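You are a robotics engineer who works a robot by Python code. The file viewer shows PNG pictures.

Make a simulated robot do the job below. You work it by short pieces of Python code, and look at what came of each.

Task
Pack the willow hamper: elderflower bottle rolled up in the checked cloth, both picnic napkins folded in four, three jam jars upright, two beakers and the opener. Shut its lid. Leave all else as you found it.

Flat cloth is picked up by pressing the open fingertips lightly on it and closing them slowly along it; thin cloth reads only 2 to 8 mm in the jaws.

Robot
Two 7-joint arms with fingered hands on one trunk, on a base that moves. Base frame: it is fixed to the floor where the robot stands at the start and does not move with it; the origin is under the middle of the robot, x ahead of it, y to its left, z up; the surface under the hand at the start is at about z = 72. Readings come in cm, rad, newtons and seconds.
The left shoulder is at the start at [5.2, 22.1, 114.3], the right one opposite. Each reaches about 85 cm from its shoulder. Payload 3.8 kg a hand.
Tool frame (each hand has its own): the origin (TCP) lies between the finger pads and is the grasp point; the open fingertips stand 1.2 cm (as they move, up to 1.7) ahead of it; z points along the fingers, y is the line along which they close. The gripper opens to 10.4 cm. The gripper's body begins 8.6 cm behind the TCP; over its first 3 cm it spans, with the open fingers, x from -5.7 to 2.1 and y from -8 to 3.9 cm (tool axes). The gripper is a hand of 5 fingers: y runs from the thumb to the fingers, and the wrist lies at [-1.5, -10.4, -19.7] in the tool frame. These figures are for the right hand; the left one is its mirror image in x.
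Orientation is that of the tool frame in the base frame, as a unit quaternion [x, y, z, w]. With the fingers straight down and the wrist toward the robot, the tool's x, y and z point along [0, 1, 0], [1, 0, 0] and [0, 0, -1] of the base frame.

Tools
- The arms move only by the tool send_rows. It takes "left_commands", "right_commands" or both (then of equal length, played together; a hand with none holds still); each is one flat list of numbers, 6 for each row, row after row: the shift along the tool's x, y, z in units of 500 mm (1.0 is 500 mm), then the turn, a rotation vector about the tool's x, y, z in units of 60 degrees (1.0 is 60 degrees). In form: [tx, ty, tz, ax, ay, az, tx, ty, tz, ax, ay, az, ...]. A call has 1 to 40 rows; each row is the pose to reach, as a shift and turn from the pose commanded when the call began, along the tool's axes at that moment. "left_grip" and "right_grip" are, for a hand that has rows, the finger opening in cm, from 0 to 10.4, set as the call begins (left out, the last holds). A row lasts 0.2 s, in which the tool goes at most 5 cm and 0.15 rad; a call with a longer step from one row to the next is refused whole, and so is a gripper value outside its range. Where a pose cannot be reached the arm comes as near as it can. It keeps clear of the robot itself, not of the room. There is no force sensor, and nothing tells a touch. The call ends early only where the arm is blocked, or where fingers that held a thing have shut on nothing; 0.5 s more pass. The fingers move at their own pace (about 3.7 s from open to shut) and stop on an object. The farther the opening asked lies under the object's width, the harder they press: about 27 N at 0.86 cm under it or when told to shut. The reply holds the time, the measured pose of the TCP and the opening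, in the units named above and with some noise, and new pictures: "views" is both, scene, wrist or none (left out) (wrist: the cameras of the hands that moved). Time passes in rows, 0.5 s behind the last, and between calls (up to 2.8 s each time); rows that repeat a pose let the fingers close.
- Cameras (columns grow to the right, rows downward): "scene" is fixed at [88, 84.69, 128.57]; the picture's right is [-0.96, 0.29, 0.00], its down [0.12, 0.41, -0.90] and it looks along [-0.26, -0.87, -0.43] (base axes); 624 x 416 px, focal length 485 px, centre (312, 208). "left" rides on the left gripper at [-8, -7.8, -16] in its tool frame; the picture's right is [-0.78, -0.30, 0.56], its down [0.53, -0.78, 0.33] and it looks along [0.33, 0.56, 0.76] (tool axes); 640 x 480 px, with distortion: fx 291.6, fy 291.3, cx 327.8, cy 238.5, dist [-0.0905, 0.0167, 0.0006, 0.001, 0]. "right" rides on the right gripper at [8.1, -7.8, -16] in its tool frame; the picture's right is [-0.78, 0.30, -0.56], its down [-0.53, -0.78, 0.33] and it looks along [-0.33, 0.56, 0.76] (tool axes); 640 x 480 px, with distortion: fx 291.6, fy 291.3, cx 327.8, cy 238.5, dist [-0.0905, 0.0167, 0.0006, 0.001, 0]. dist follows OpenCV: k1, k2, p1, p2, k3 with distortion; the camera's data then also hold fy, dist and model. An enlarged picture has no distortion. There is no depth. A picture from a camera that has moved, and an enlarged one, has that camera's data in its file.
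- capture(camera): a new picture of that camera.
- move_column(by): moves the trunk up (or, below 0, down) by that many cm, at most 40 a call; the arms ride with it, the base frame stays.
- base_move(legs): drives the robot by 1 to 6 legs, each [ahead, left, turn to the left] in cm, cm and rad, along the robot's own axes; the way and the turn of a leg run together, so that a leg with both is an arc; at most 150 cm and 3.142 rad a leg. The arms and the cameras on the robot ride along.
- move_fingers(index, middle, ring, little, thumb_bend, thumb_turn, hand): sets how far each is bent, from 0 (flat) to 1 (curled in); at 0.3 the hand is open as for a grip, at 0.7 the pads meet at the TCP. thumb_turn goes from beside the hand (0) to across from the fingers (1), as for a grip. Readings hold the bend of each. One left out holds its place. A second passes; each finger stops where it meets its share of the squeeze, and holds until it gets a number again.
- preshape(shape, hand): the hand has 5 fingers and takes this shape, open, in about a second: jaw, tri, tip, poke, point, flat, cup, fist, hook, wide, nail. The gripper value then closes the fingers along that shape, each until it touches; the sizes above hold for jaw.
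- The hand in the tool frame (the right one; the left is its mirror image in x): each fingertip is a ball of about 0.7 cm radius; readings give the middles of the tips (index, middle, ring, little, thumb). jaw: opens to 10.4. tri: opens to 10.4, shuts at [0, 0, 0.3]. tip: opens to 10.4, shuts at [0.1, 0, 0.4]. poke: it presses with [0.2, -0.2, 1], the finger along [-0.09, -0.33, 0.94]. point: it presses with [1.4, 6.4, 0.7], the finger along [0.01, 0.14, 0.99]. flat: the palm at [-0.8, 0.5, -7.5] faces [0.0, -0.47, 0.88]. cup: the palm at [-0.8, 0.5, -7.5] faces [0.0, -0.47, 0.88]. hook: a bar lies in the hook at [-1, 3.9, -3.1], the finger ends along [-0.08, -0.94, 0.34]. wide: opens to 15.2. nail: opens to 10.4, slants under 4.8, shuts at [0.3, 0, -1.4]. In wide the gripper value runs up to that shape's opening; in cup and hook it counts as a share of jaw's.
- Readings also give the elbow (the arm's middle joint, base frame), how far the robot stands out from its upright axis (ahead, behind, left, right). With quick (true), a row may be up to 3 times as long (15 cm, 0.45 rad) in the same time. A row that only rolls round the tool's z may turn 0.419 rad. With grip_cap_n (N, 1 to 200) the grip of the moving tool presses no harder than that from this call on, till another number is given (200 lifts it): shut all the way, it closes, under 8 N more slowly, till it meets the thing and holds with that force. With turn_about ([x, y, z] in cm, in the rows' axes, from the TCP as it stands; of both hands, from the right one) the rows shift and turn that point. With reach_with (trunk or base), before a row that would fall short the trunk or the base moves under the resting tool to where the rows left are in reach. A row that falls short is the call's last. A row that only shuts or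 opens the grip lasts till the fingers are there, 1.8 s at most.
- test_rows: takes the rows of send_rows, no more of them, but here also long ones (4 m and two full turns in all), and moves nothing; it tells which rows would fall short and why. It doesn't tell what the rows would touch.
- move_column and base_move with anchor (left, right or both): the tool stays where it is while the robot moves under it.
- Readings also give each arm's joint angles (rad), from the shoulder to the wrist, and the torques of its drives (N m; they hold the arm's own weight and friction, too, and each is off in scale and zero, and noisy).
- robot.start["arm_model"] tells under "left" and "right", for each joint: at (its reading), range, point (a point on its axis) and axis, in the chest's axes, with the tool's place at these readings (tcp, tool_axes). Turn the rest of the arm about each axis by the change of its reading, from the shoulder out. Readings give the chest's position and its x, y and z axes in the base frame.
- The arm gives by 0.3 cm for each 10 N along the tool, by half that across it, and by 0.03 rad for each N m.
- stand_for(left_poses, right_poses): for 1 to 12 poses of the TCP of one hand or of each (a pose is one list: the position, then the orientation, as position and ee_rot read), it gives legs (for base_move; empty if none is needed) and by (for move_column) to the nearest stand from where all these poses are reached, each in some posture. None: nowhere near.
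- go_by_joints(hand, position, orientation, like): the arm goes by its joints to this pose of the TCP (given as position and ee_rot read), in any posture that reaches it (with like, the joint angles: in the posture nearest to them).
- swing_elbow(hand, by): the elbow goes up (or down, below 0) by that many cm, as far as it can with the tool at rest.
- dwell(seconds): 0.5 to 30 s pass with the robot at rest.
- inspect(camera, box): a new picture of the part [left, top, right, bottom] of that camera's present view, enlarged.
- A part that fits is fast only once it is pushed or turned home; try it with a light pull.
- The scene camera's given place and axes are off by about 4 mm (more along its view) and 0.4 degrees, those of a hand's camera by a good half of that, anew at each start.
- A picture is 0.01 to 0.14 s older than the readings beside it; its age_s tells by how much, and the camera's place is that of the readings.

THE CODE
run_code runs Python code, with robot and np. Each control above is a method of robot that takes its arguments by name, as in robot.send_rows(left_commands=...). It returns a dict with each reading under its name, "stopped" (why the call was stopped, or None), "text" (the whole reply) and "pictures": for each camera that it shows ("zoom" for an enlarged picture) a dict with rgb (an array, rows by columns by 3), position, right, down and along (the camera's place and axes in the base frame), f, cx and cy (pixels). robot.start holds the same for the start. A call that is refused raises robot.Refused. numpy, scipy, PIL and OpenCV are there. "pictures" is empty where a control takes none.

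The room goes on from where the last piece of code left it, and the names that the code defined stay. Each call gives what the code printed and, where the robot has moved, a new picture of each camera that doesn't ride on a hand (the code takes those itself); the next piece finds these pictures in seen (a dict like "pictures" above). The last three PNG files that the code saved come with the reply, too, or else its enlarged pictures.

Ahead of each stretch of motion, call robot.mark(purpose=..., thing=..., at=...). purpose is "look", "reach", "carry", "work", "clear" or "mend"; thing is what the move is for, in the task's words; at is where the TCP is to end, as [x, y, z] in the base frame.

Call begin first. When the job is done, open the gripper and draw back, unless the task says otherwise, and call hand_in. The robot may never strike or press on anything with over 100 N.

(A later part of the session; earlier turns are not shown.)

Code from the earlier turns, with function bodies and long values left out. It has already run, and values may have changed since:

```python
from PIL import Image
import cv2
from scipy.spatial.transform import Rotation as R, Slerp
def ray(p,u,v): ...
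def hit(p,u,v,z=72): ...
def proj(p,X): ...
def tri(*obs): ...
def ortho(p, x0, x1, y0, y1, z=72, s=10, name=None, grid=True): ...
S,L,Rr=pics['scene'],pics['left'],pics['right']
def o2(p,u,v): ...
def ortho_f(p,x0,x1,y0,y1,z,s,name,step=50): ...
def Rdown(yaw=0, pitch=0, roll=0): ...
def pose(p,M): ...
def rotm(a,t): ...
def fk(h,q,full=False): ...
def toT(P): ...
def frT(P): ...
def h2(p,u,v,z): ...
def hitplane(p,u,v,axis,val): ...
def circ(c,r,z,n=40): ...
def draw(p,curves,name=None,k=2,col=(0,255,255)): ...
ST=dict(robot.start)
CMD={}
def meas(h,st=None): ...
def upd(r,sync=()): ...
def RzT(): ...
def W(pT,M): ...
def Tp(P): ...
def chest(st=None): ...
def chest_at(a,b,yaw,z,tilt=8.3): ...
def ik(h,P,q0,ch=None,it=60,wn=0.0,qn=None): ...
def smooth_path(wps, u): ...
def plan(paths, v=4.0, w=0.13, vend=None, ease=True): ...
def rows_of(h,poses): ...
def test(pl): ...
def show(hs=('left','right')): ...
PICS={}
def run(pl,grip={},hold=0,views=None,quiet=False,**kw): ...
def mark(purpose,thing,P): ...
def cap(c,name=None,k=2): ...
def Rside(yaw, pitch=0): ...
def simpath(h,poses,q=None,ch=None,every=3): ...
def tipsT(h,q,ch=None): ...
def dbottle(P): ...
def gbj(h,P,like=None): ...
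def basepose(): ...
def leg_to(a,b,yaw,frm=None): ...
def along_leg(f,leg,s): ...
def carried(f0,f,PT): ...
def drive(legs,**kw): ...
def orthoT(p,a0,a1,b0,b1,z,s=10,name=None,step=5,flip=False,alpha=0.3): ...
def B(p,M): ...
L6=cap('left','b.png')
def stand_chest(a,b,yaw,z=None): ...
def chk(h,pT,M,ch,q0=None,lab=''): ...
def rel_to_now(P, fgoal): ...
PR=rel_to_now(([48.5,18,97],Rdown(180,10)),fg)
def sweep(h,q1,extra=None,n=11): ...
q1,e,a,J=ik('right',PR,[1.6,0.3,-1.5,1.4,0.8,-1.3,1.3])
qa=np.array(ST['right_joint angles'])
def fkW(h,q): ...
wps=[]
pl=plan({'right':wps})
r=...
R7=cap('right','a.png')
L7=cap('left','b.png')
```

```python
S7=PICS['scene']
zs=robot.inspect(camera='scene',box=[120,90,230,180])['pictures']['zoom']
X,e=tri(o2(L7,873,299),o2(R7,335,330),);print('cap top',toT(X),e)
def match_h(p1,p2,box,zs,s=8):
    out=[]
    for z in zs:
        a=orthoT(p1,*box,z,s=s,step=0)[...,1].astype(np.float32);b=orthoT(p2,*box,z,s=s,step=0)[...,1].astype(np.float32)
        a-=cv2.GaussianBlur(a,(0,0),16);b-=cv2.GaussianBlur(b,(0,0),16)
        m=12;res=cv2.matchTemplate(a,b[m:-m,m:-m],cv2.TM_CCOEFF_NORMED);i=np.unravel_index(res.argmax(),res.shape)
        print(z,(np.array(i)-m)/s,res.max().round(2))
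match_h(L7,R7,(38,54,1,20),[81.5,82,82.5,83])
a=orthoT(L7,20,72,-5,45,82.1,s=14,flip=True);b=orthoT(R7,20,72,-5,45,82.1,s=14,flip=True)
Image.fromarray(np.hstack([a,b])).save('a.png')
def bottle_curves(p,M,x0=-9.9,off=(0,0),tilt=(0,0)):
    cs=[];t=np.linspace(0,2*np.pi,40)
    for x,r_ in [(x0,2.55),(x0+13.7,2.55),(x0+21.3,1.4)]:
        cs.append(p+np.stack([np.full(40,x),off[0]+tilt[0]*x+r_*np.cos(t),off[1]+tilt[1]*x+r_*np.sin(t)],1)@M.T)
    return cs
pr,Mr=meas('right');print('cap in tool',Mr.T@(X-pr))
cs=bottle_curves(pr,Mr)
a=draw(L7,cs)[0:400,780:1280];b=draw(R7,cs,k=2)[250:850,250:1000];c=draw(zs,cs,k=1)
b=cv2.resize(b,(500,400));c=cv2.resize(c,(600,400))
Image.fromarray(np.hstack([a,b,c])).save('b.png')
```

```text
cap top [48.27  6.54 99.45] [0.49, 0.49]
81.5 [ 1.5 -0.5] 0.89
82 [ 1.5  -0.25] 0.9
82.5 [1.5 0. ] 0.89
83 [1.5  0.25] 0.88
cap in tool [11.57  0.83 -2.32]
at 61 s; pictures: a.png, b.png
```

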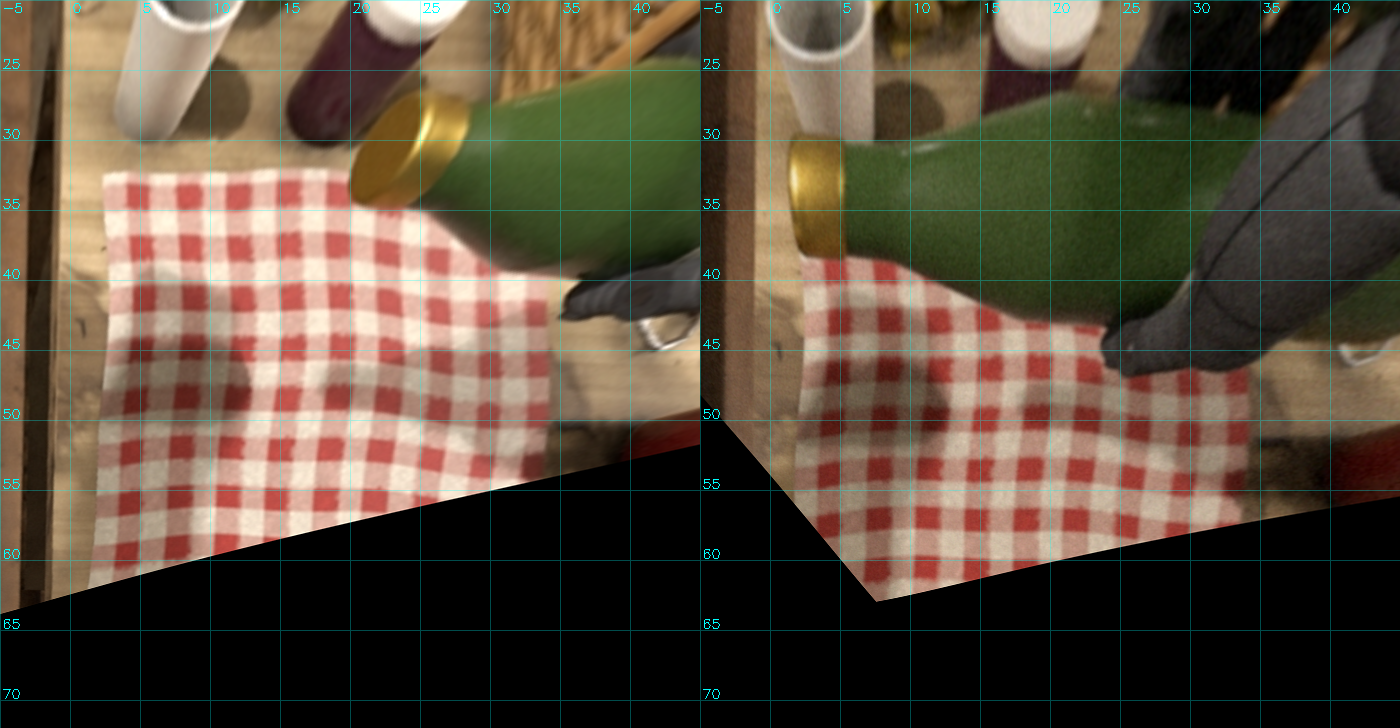

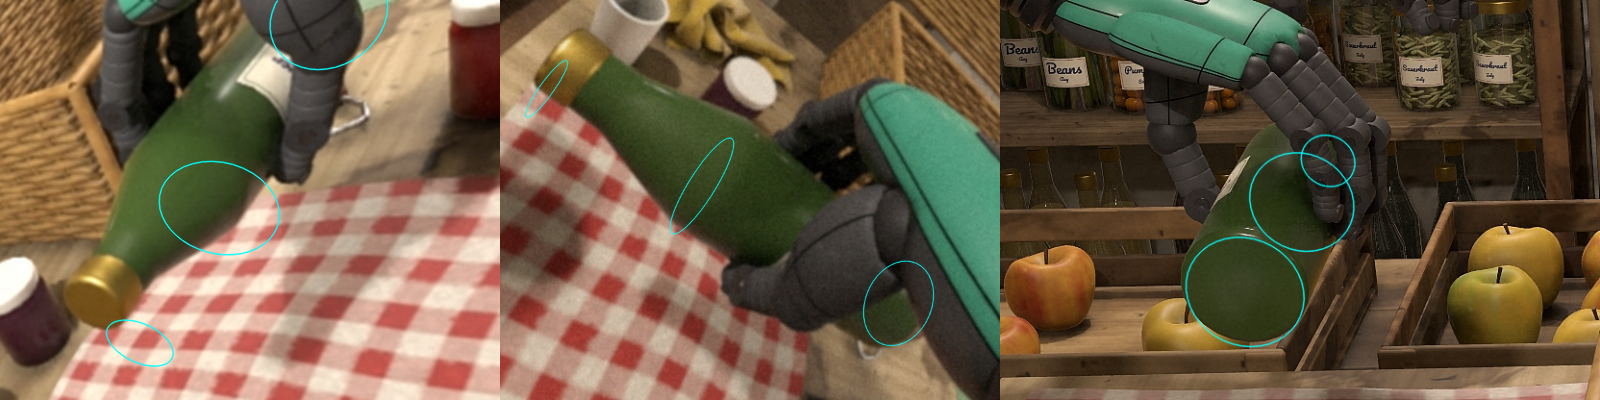

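```python
R8=cap('right');L8=cap('left');S8=cap('scene')
print(R7['position'],R8['position'],L7['position'],L8['position'])
match_h(L8,R8,(38,54,1,20),[82,82.5]);match_h(L7,L8,(38,54,1,20),[82]);match_h(R7,R8,(42,54,2,20),[82])
zs2=robot.inspect(camera='scene',box=[60,160,260,260])['pictures']['zoom']
a=orthoT(L8,20,72,-5,40,82.1,s=12,flip=True);b=orthoT(R8,20,72,-5,40,82.1,s=12,flip=True);c=orthoT(zs2,20,72,-5,40,82.1,s=12,flip=True)
d=orthoT(L,20,72,-5,40,82.1,s=12,flip=True);e=orthoT(Rr,20,72,-5,40,82.1,s=12,flip=True);f=orthoT(L6,20,72,-5,40,82.1,s=12,flip=True)
Image.fromarray(np.vstack([np.hstack([a,b,c]),np.hstack([d,e,f])])).save('a.png')
```

```text
[ 96.16 -30.42 111.36] [ 96.16 -30.42 111.36] [ 95.46 -47.85 114.32] [ 95.46 -47.85 114.32]
82 [ 1.5  -0.25] 0.9
82.5 [1.5 0. ] 0.89
82 [0. 0.] 1.0
82 [0. 0.] 1.0
at 61 s; pictures: a.png
```

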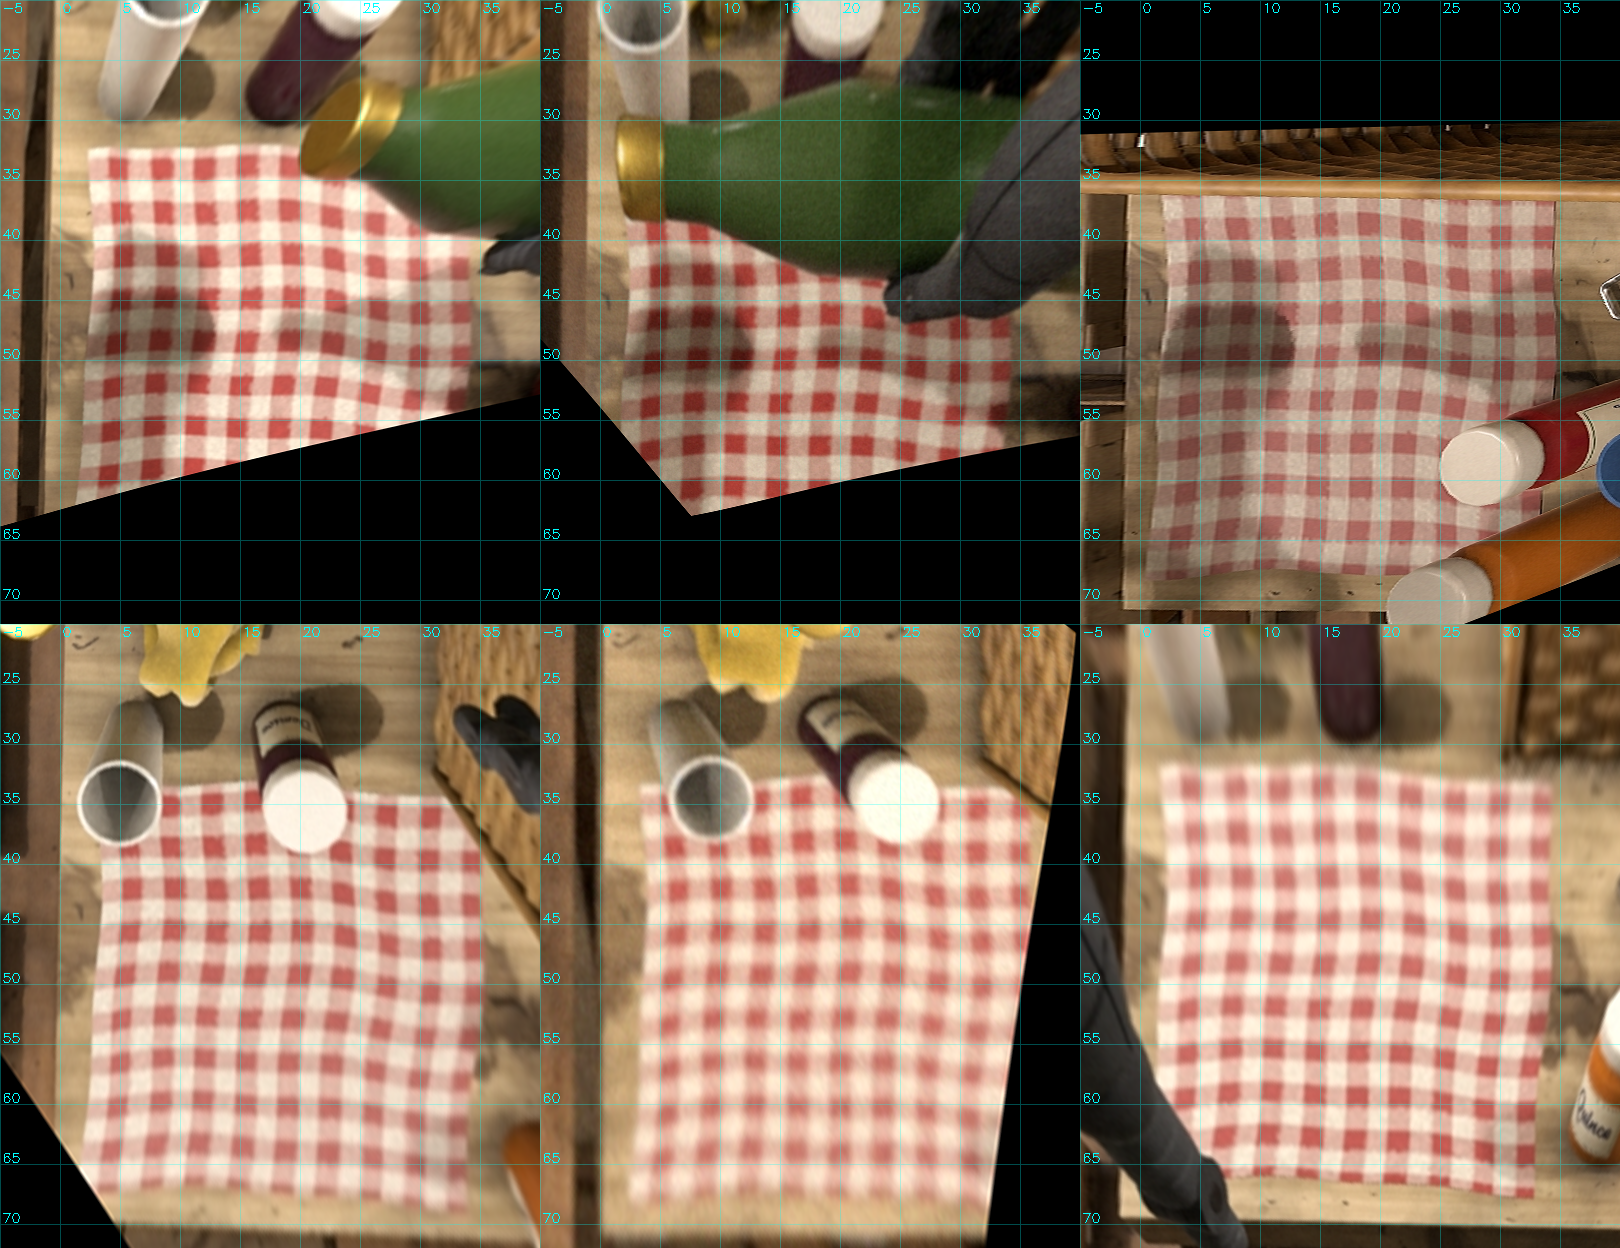

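```python
Mlay=Rdown(180,4)@R.from_rotvec([0,-0.085,0.035]).as_matrix()
ax=Mlay@np.array([1,-0.04,-0.085]);print('bottle axis',ax,Mlay[:,0])
pl=plan({'right':[W([48.4,18.5,86.2],Mlay),W([48.4,18.5,84.3],Mlay)]},v=[3.5,0.8]);test(pl)
tq0=np.array(ST['right_joint torques'])
mark('carry','elderflower bottle',frT([48.4,18.5,84.3]))
r=run(pl);print(tq0,np.array(ST['right_joint torques']))
zs=robot.inspect(camera='scene',box=[110,140,250,240])['pictures']['zoom']
Image.fromarray(zs['rgb']).save('c.png');cap('right','a.png');cap('left','b.png')
```

```text
bottle axis [ 0. -1. -0.] [-0.04 -1.   -0.08]
7 rows: every row is in reach
right T [48.32 18.52 84.27] err [-0.08  0.02 -0.03] 0.005 grip 4.09 bend [0.52, 0.51, 0.5, 0.53, 0.55, 1.0] q [ 1.57  0.12 -1.71  1.31  0.74 -1.43  1.56] elb [ 67.82  49.34 109.6 ]
[18.    1.48 10.09  1.21 -1.58  0.35  0.23] [18.31  0.03  9.19  1.89 -1.42  0.08  0.23]
at 62 s; pictures: scene, c.png, a.png, b.png
```

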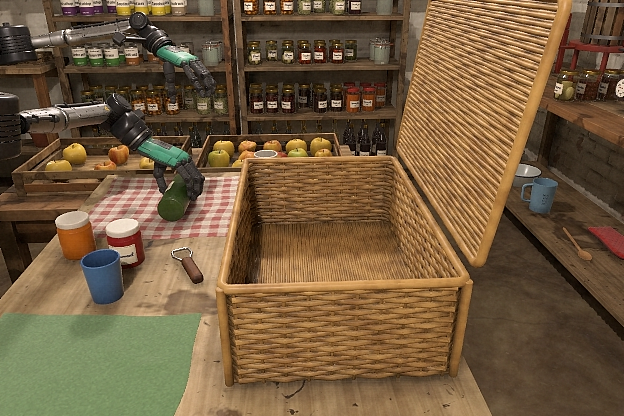

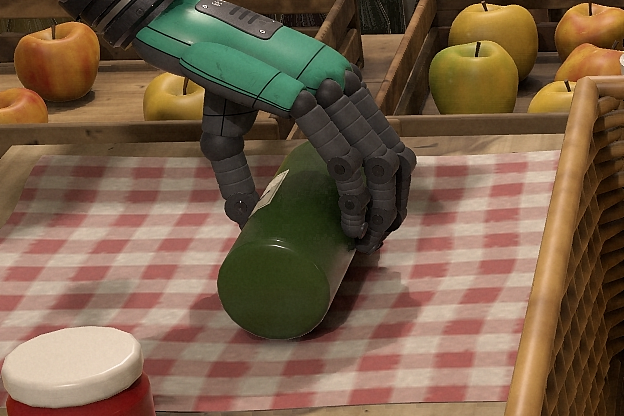

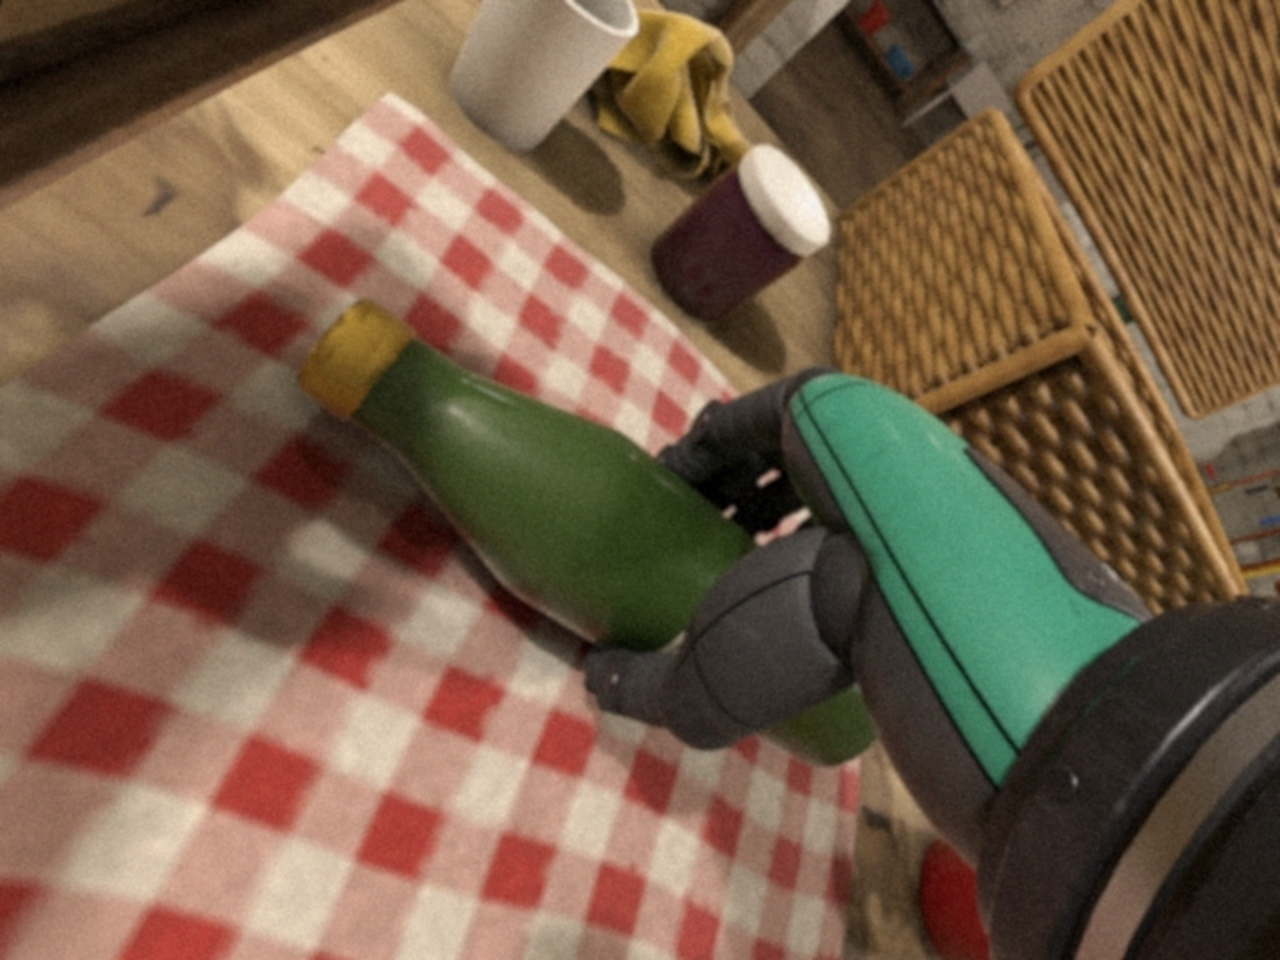

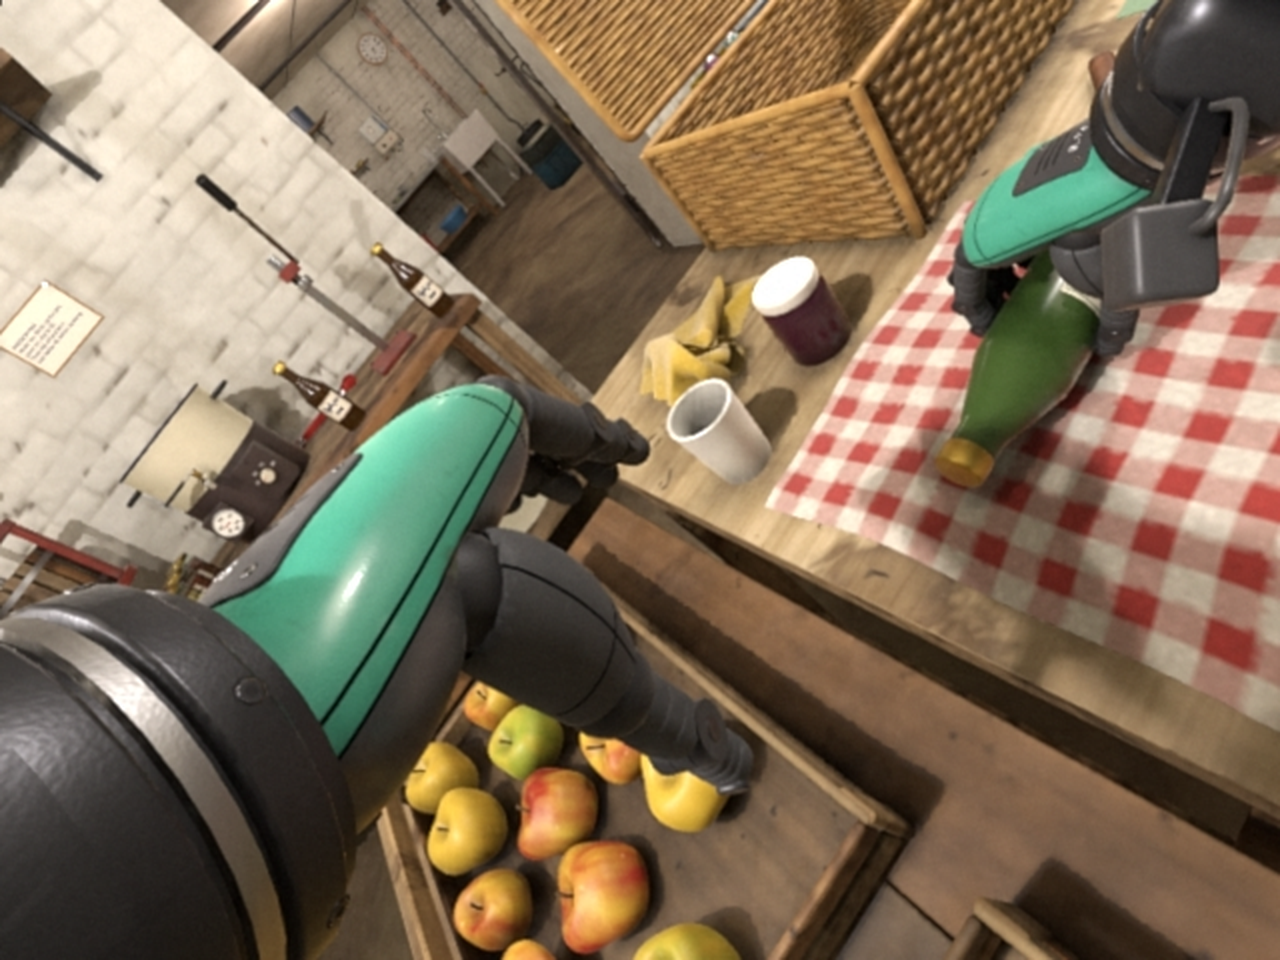

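```python
R9=PICS['right'];L9=PICS['left']
def match2(p1,p2,box,zs,s=16):
    for z in zs:
        a=orthoT(p1,*box,z,s=s,step=0)[...,1].astype(np.float32);b=orthoT(p2,*box,z,s=s,step=0)[...,1].astype(np.float32)
        a-=cv2.GaussianBlur(a,(0,0),24);b-=cv2.GaussianBlur(b,(0,0),24)
        m=20;res=cv2.matchTemplate(a,b[m:-m,m:-m],cv2.TM_CCOEFF_NORMED);i=np.unravel_index(res.argmax(),res.shape)
        print(z,(np.array(i)-m)/s,res.max().round(2))
match2(R8,R9,(39,47,1,9),[81.8,82.2,82.6])
print('post foot R',h2(R9,885,420,82.1),'post top',h2(R9,1088,333,96.5),'L',h2(L9,917,232,82.1),h2(L9,851,87,96.8))
a=orthoT(L9,20,60,-5,40,82.2,s=16,flip=True);b=orthoT(R9,20,60,-5,40,82.2,s=16,flip=True)
Image.fromarray(np.hstack([a,b])).save('a.png')
print('beaker top L',h2(L9,699,411,89.2),'jar top L',h2(L9,785,284,89.3),'jar top R',h2(R9,786,198,89.3))
```

```text
81.8 [-0.19  0.  ] 0.94
82.2 [-0.06  0.06] 0.95
82.6 [0.06 0.06] 0.95
post foot R [25.25 36.3  82.1 ] post top [34.52 28.49 96.5 ] L [30.7  30.95 82.1 ] [31.85 29.85 96.8 ]
beaker top L [28.4   5.32 89.2 ] jar top L [28.53 17.84 89.3 ] jar top R [30.92 17.06 89.3 ]
at 62 s; pictures: a.png
```

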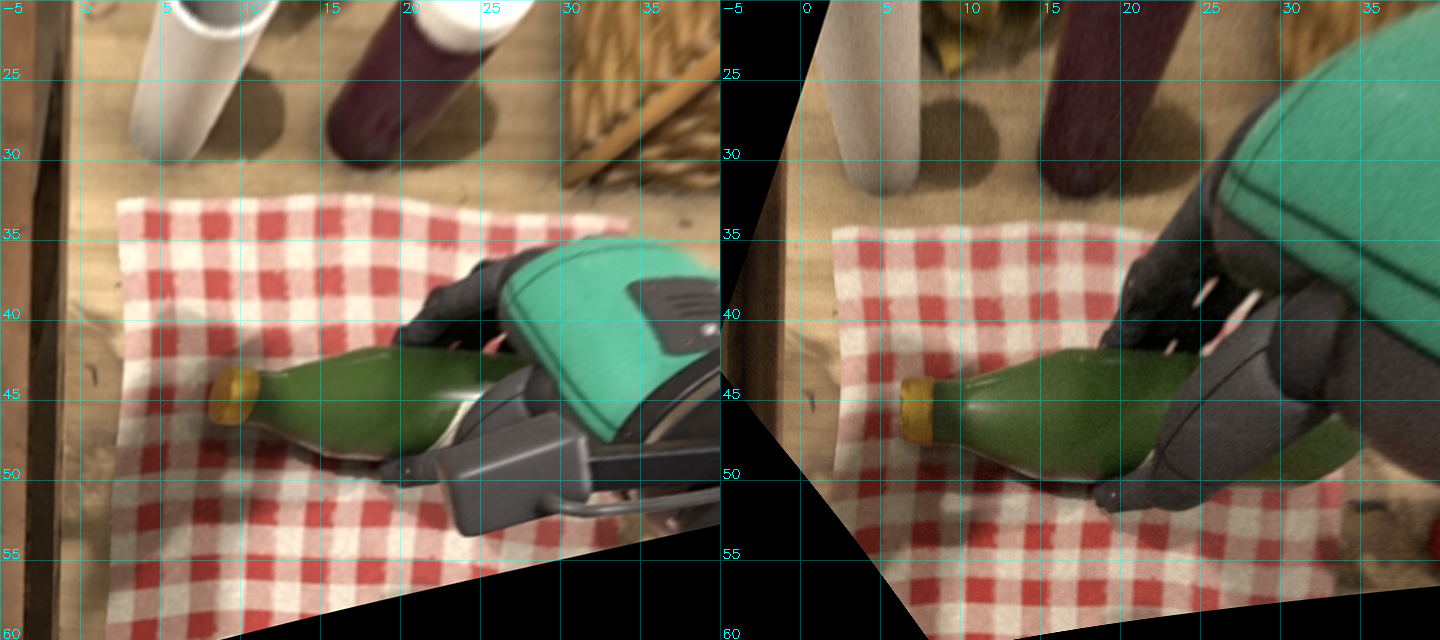

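```python
def tipsW(h):
    p,M=meas(h);return p+np.array(ST[h+'_fingertips'])@M.T
def tipcircles(p,hs=('left','right')):
    cs=[];t=np.linspace(0,2*np.pi,24)
    for h in hs:
        for X in tipsW(h):
            d=X-p['position'];d/=np.linalg.norm(d)
            if d@p['along']<0.45: continue
            e1=np.cross(d,p['down']);e1/=np.linalg.norm(e1);e2=np.cross(d,e1)
            cs.append(X+0.7*(np.outer(np.cos(t),e1)+np.outer(np.sin(t),e2)))
    return cs
def zoom(c,box): return robot.inspect(camera=c,box=[int(x) for x in box])['pictures']['zoom']
def zoomat(c,PT,half=60):
    p=cap(c);u,v=proj(p,frT(PT))[0];H,Wd=p['rgb'].shape[:2];hw=half*Wd/H
    u=np.clip(u,hw,Wd-hw);v=np.clip(v,half,H-half);return zoom(c,[u-hw,v-half,u+hw,v+half])
z1=zoom('right',[240,200,440,370]);z2=zoom('left',[240,190,460,410]);z3=zoom('left',[450,100,600,212]);z4=zoom('scene',[140,160,220,215])
ims=[draw(z,tipcircles(z),k=1) for z in(z1,z2,z3,z4)];ims[3]=cv2.resize(ims[3],(640,480))
Image.fromarray(np.vstack([np.hstack(ims[:2]),np.hstack(ims[2:])])).save('a.png')
```

```text
at 62 s; pictures: a.png
```

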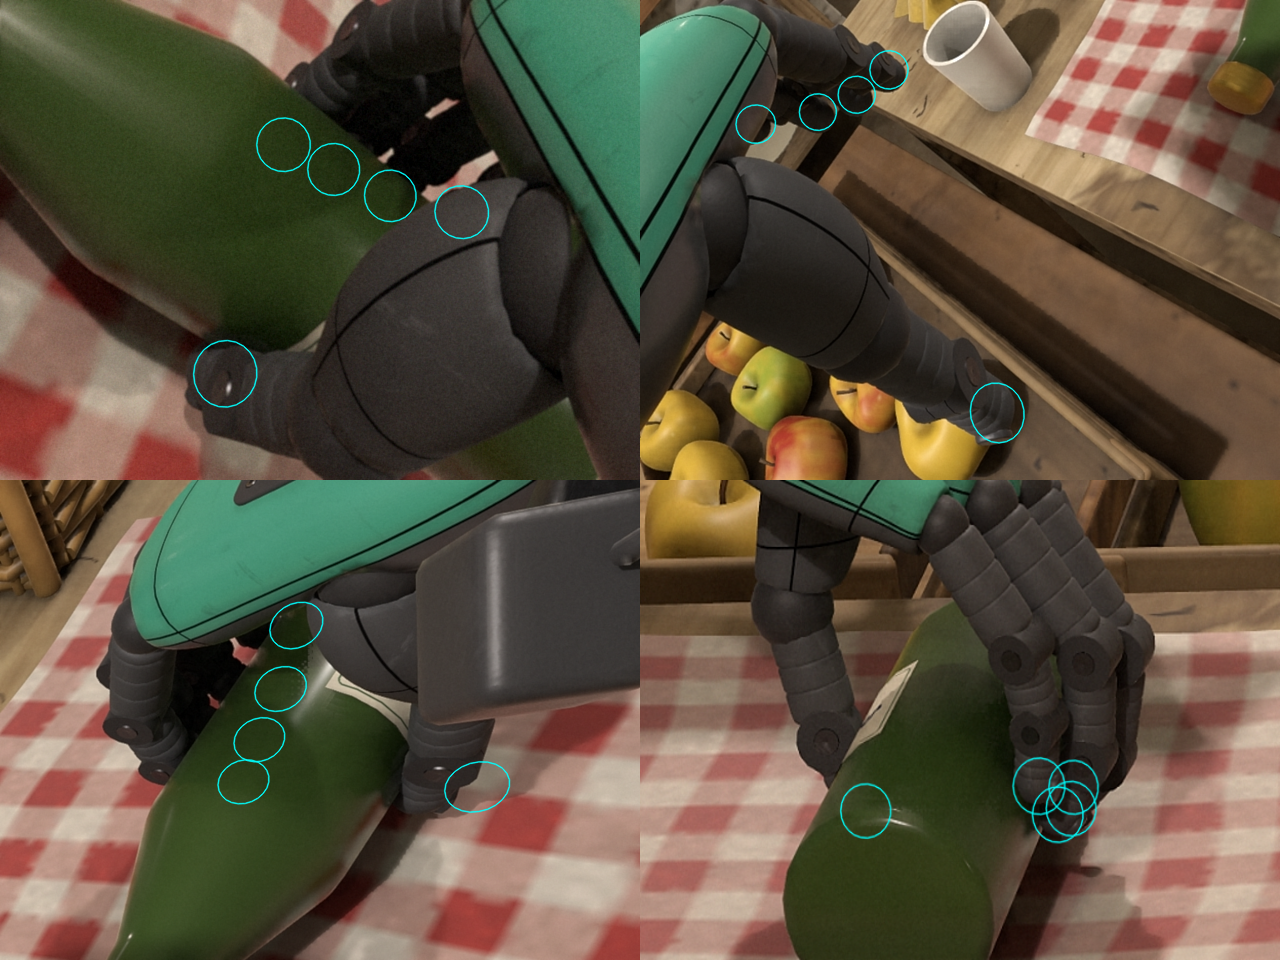

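```python
ML=Rdown(160,0);MR=Rdown(177,0)
Lmid=W([46,-4,98],Rdown(150,10))
plA=plan({'right':[W([48.4,18.8,91],Rdown(180,3))],'left':[Lmid]},v=3)
plA={h:[CMD[h]]*3+plA[h] for h in plA}
sav=dict(CMD)
for h in plA: CMD[h]=plA[h][-1]
plB=plan({'right':[W([40.5,25.5,89.5],MR),W([39.2,26,85.3],MR)],'left':[W([39,2.5,91],ML),W([36.7,4.2,85.3],ML)]},v=[3.5,2])
CMD.update(sav)
test({h:plA[h]+plB[h] for h in plA})
```

```text
16 rows: every row is in reach
at 62 s; pictures: scene
```

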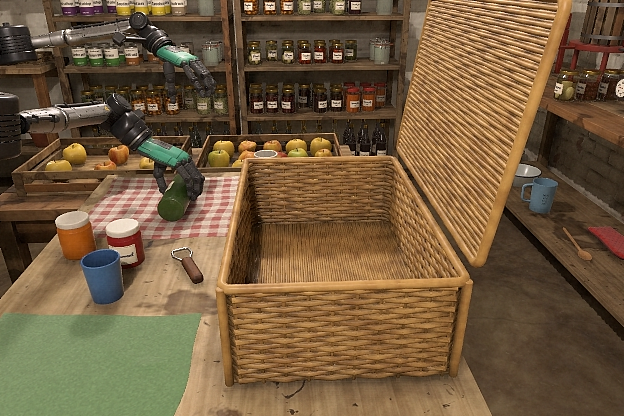

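```python
plA={h:[CMD[h]]+plA[h] for h in plA}
mark('clear','elderflower bottle',frT([48.4,18.8,91]))
r=run(plA,grip={'right':6.8,'left':3.6})
if not r['stopped']:
    mark('reach','checked cloth',frT([39,26,83.3]))
    r=run(plB,grip={'right':3.6})
print(ST['left_fingertips'],ST['right_fingertips'])
def look(hs=('left','right'),box=None,z=82.2,s=14):
    ims=[]
    for h in hs:
        p=cap(h);ims.append(draw(p,tipcircles(p,[h])+[np.array([X,[X[0],X[1],z]]) for X in tipsW(h)[[0,1,4]]],k=2))
    for i,im in enumerate(ims): Image.fromarray(im).save('ab'[i]+'.png')
look()
zs=zoom('scene',[110,130,270,240]);draw(zs,[],'c.png',k=2)
```

```text
right T [48.37 18.78 90.92] err [-0.03 -0.02 -0.08] 0.005 grip 6.73 bend [0.44, 0.44, 0.44, 0.44, 0.45, 0.99] q [ 1.66  0.22 -1.61  1.45  0.82 -1.44  1.5 ] elb [ 67.16  52.23 112.39]
left T [46.01 -4.   97.94] err [ 0.01 -0.   -0.06] 0.002 grip 3.43 bend [0.56, 0.57, 0.56, 0.56, 0.57, 1.0] q [ 1.62  0.9  -1.39  1.24  1.85 -0.91 -0.51] elb [ 89.93 -13.36 113.  ]
right T [39.09 25.95 85.3 ] err [-0.11 -0.05  0.  ] 0.004 grip 3.66 bend [0.56, 0.56, 0.56, 0.56, 0.56, 1.0] q [ 1.56  0.29 -1.61  1.16  0.83 -1.21  1.3 ] elb [ 67.38  54.24 109.71]
left T [36.74  4.21 85.29] err [ 0.04  0.01 -0.01] 0.007 grip 3.43 bend [0.56, 0.57, 0.56, 0.56, 0.57, 1.0] q [ 1.53  0.27 -1.45  0.53  1.67 -0.84 -0.42] elb [ 78.68   0.61 109.39]
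[[-0.59, 2.5, 0.44], [1.13, 2.52, 0.43], [2.72, 2.63, 0.01], [4.14, 2.77, -1.29], [-0.01, -2.6, 0.33]] [[0.6, 2.54, 0.47], [-1.09, 2.47, 0.34], [-2.68, 2.59, 0.05], [-4.2, 2.76, -1.21], [-0.06, -2.59, 0.31]]
at 70 s; pictures: scene, a.png, b.png, c.png
```

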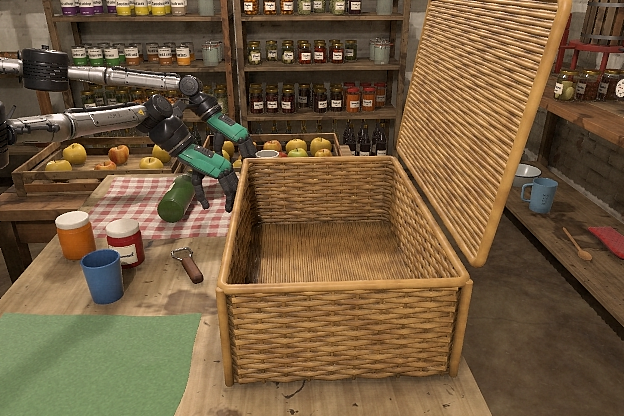

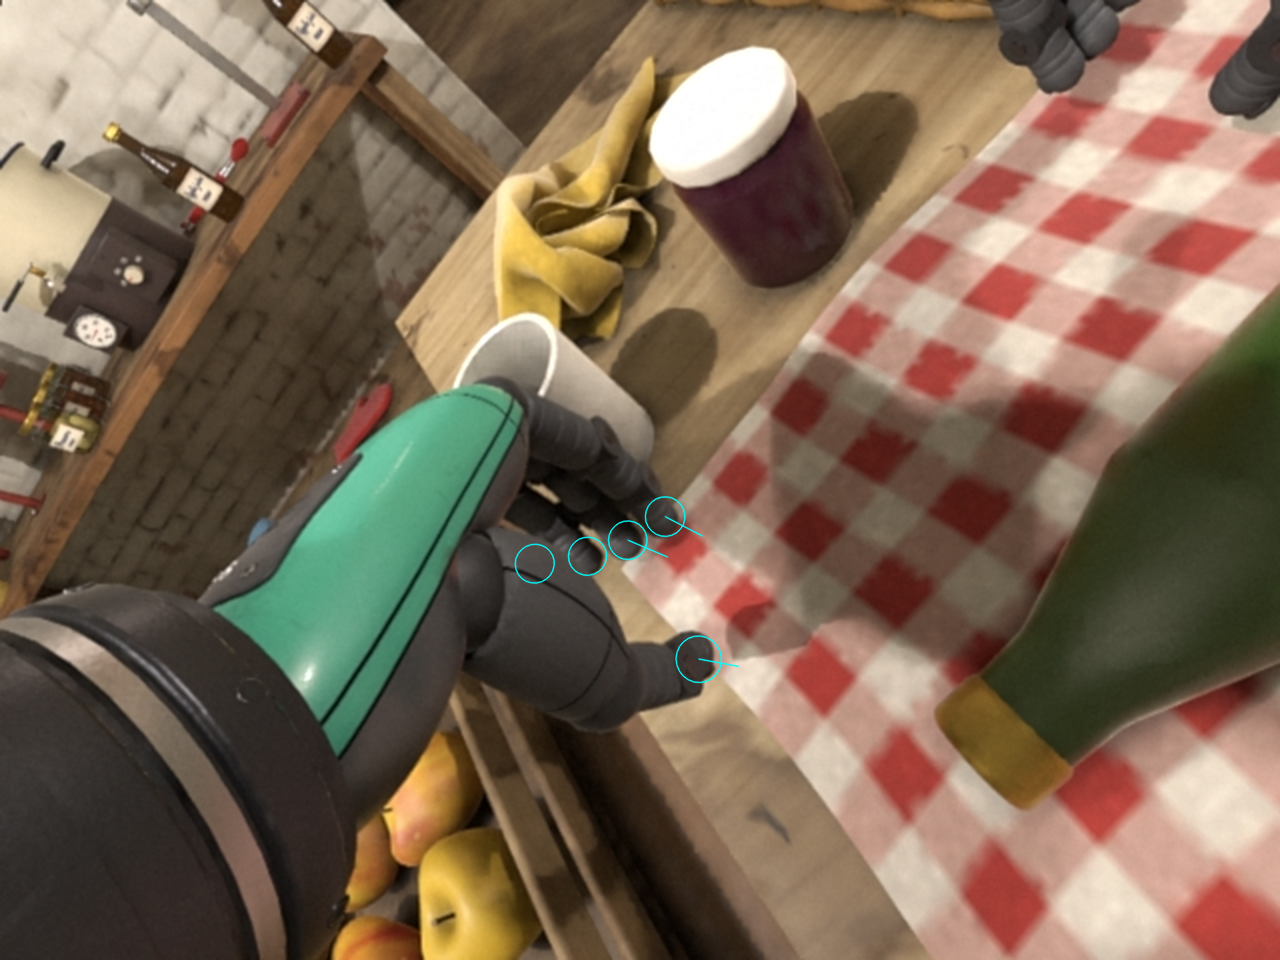

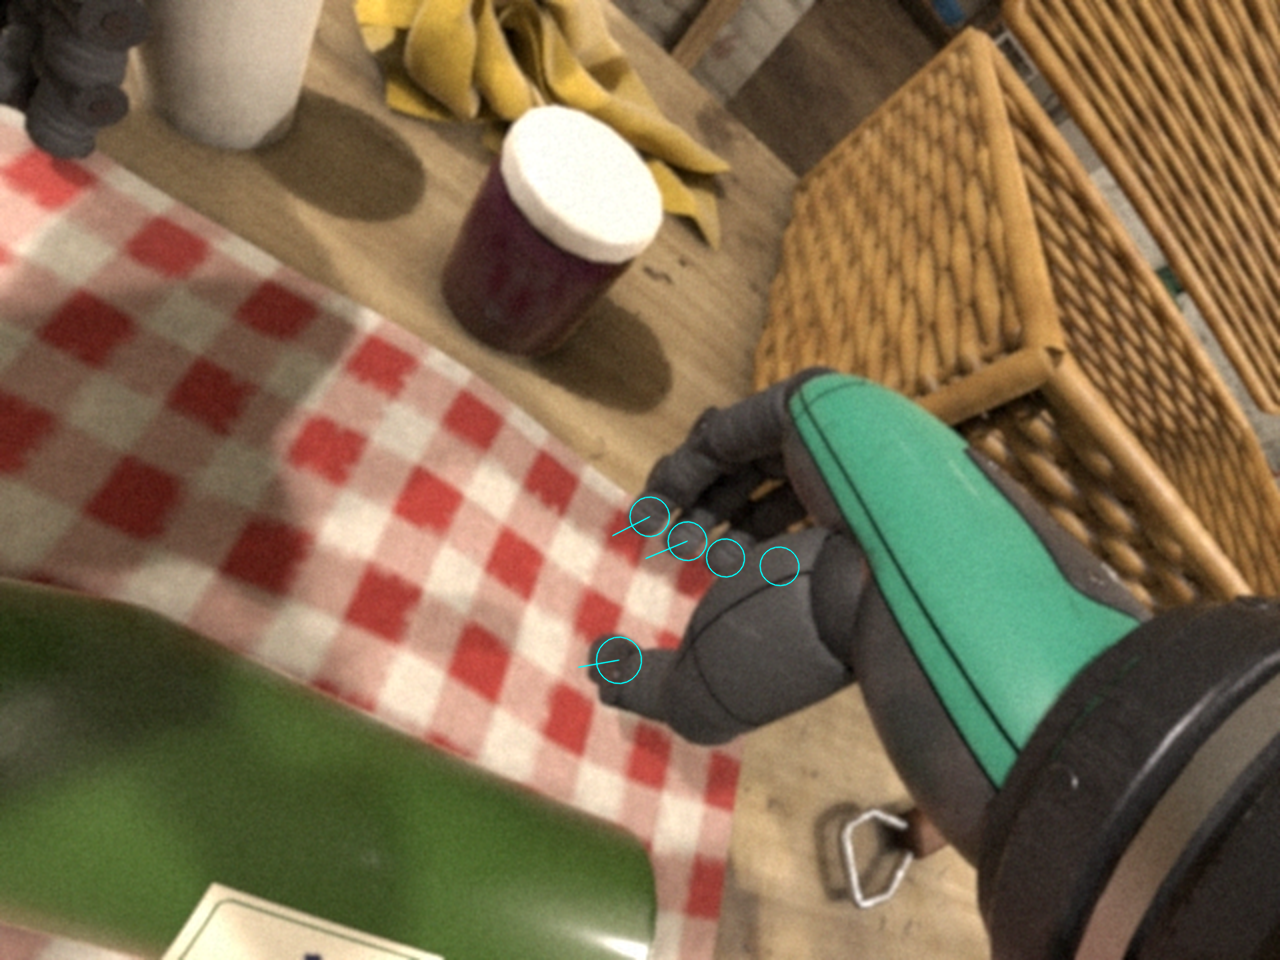

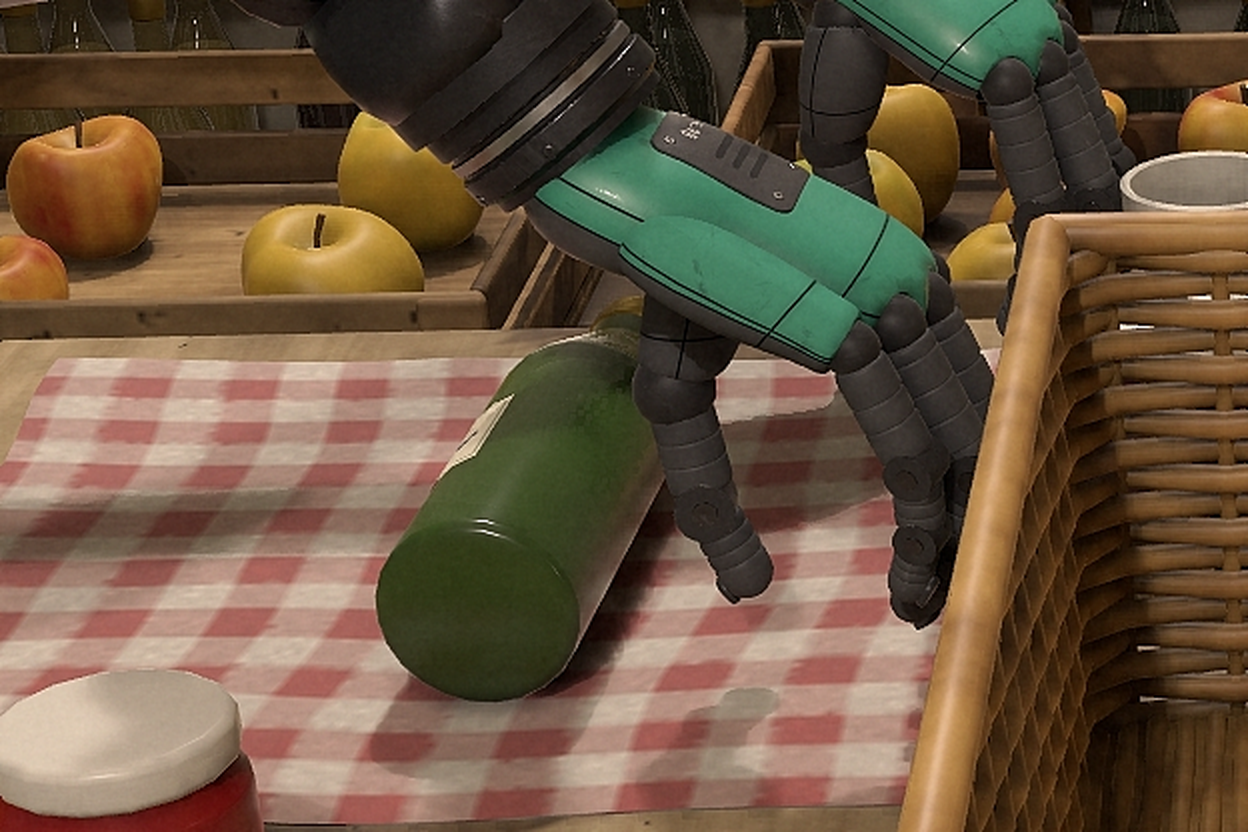

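```python
L10=PICS['left'];R10=PICS['right']
match2(L9,L10,(35,42,7,17),[81.8,82.2,82.6])
match2(R9,R10,(35,41,7,17),[81.8,82.2,82.6])
def tq(): return {h:np.array(ST[h+'_joint torques']) for h in('left','right')}
def force(h,t0):
    q=np.array(ST[h+'_joint angles']);cp,C=chest();p,T,Pj,A=fk(h,q,True)
    J=np.cross(A,p-Pj)/100;d=np.array(ST[h+'_joint torques'])-t0[h]
    return RzT().T@C@np.linalg.lstsq(J,-d,rcond=None)[0]
t0=tq()
r=run(plan({'left':[W([36.9,5.0,83.5],ML)],'right':[W([39.2,26,83.5],MR)]},v=0.8))
for h in t0: print(h,force(h,t0),ST[h+'_fingertips'])
```

```text
81.8 [ 0.19 -0.19] 0.92
82.2 [0.06 0.  ] 0.91
82.6 [-0.06  0.19] 0.91
81.8 [-0.06 -0.06] 0.88
82.2 [-0.31  0.12] 0.87
82.6 [-0.62  0.31] 0.86
left T [36.89  5.01 83.8 ] err [-0.01  0.01  0.3 ] 0.008 grip 3.46 bend [0.56, 0.57, 0.56, 0.56, 0.57, 1.0] q [ 1.5   0.26 -1.45  0.53  1.66 -0.81 -0.4 ] elb [ 78.74   0.91 108.62]
right T [39.15 25.88 83.52] err [-0.05 -0.12  0.02] 0.005 grip 3.66 bend [0.56, 0.56, 0.56, 0.56, 0.56, 1.0] q [ 1.53  0.28 -1.61  1.13  0.81 -1.18  1.31] elb [ 67.51  53.85 108.89]
left [ 0.68 -1.86  6.41] [[-0.47, 2.49, 0.36], [1.13, 2.52, 0.43], [2.72, 2.63, 0.01], [4.14, 2.77, -1.29], [-0.01, -2.6, 0.33]]
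right [ 0.13 -0.11  0.21] [[0.6, 2.54, 0.47], [-1.09, 2.47, 0.34], [-2.68, 2.59, 0.05], [-4.2, 2.76, -1.21], [-0.06, -2.59, 0.31]]
at 71 s; pictures: scene
```

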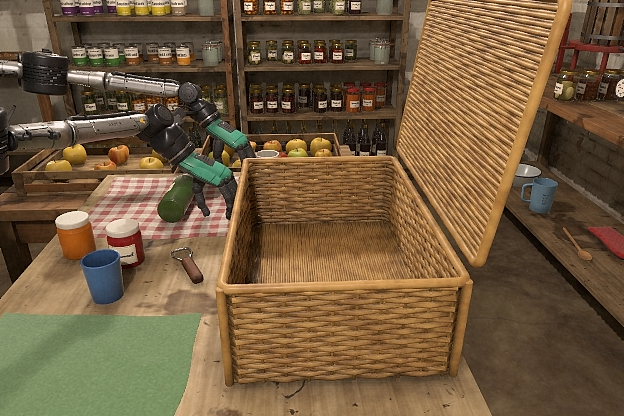

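```python
r=run(plan({'right':[W([39.2,26,83.05],MR)]},v=0.8))
for h in t0: print(h,force(h,t0),ST[h+'_fingertips'])
```

```text
right T [39.18 25.99 83.2 ] err [-0.02 -0.01  0.15] 0.004 grip 3.66 bend [0.56, 0.56, 0.56, 0.56, 0.56, 1.0] q [ 1.52  0.28 -1.61  1.13  0.81 -1.18  1.31] elb [ 67.59  53.97 108.69]
left [ 1.98 -0.63  7.27] [[-0.56, 2.5, 0.4], [1.13, 2.52, 0.43], [2.72, 2.63, 0.01], [4.14, 2.77, -1.29], [-0.01, -2.6, 0.33]]
right [2.09 1.54 3.76] [[0.6, 2.54, 0.47], [-1.09, 2.47, 0.34], [-2.68, 2.59, 0.05], [-4.2, 2.76, -1.21], [-0.06, -2.59, 0.31]]
at 71 s; pictures: scene
```

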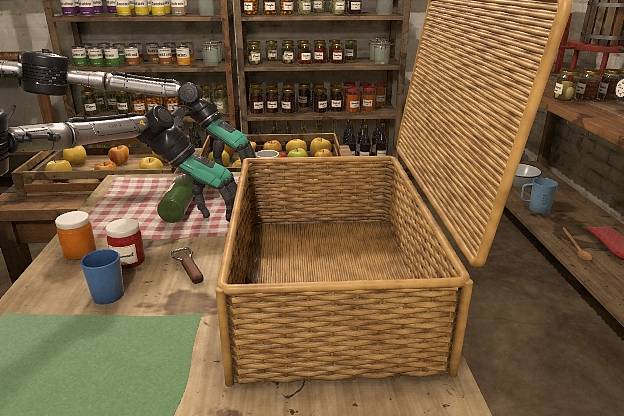

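```python
def pinch_rows(h,shift=1.2,dz=0,dpitch=1.5,n=7,hold=3):
    p,M=CMD[h];out=[]
    for i in range(1,n+1):
        s=i/n;s2=min(1,i/2)
        y=M[:,1].copy();y[2]=0;y/=np.linalg.norm(y)
        out.append((p-y*shift*s+[0,0,dz*s2],M@R.from_rotvec([np.radians(-dpitch)*s2,0,0]).as_matrix()))
    return out+[out[-1]]*hold
print(Rdown(180,2),Rdown(180,0)@R.from_rotvec([np.radians(-2),0,0]).as_matrix())
```

```text
[[-0.   -1.   -0.03]
 [-1.    0.    0.  ]
 [ 0.    0.03 -1.  ]] [[-0.   -1.   -0.03]
 [-1.    0.    0.  ]
 [ 0.    0.03 -1.  ]]
at 71 s; pictures: none, as the robot has not moved
```

```python
mark('work','checked cloth',frT([40,26,83.1]))
r=run({'left':pinch_rows('left',dz=0.08),'right':pinch_rows('right',dz=-0.08)},grip={'left':0,'right':0})
for h in t0: print(h,force(h,t0),ST[h+'_fingertips'])
def ztip(h,name=None,box=None):
    z=zoom(h,box or [228,200,428,370])
    if name: Image.fromarray(z['rgb']).save(name)
    return z
a=ztip('left');b=ztip('right');Image.fromarray(np.hstack([a['rgb'],b['rgb']])).save('a.png')
zs=zoom('scene',[110,130,270,240]);draw(zs,[],'c.png',k=2)
```

```text
left T [38.05  4.6  83.72] err [0.02 0.01 0.14] 0.005 grip 0.0 bend [0.7, 0.72, 0.72, 0.72, 0.7, 1.0] q [ 1.52  0.38 -1.54  0.73  1.67 -0.76 -0.3 ] elb [ 80.14  -2.23 108.89]
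right T [40.33 25.82 83.14] err [-0.07 -0.12  0.17] 0.006 grip 0.0 bend [0.7, 0.72, 0.72, 0.72, 0.7, 1.0] q [ 1.53  0.3  -1.65  1.21  0.78 -1.19  1.38] elb [ 67.53  54.68 108.88]
left [ 2.84 -0.89  5.09] [[-0.62, 0.11, 0.32], [1.14, 0.04, 0.39], [2.71, 0.03, 0.06], [4.27, 0.21, -1.18], [0.12, 0.03, 0.2]]
right [ 1.09 -0.63  3.4 ] [[0.69, 0.34, 0.32], [-0.99, -0.09, 0.42], [-2.71, 0.03, 0.07], [-4.14, 0.23, -1.2], [0.04, 0.06, 0.17]]
at 77 s; pictures: scene, a.png, c.png
```

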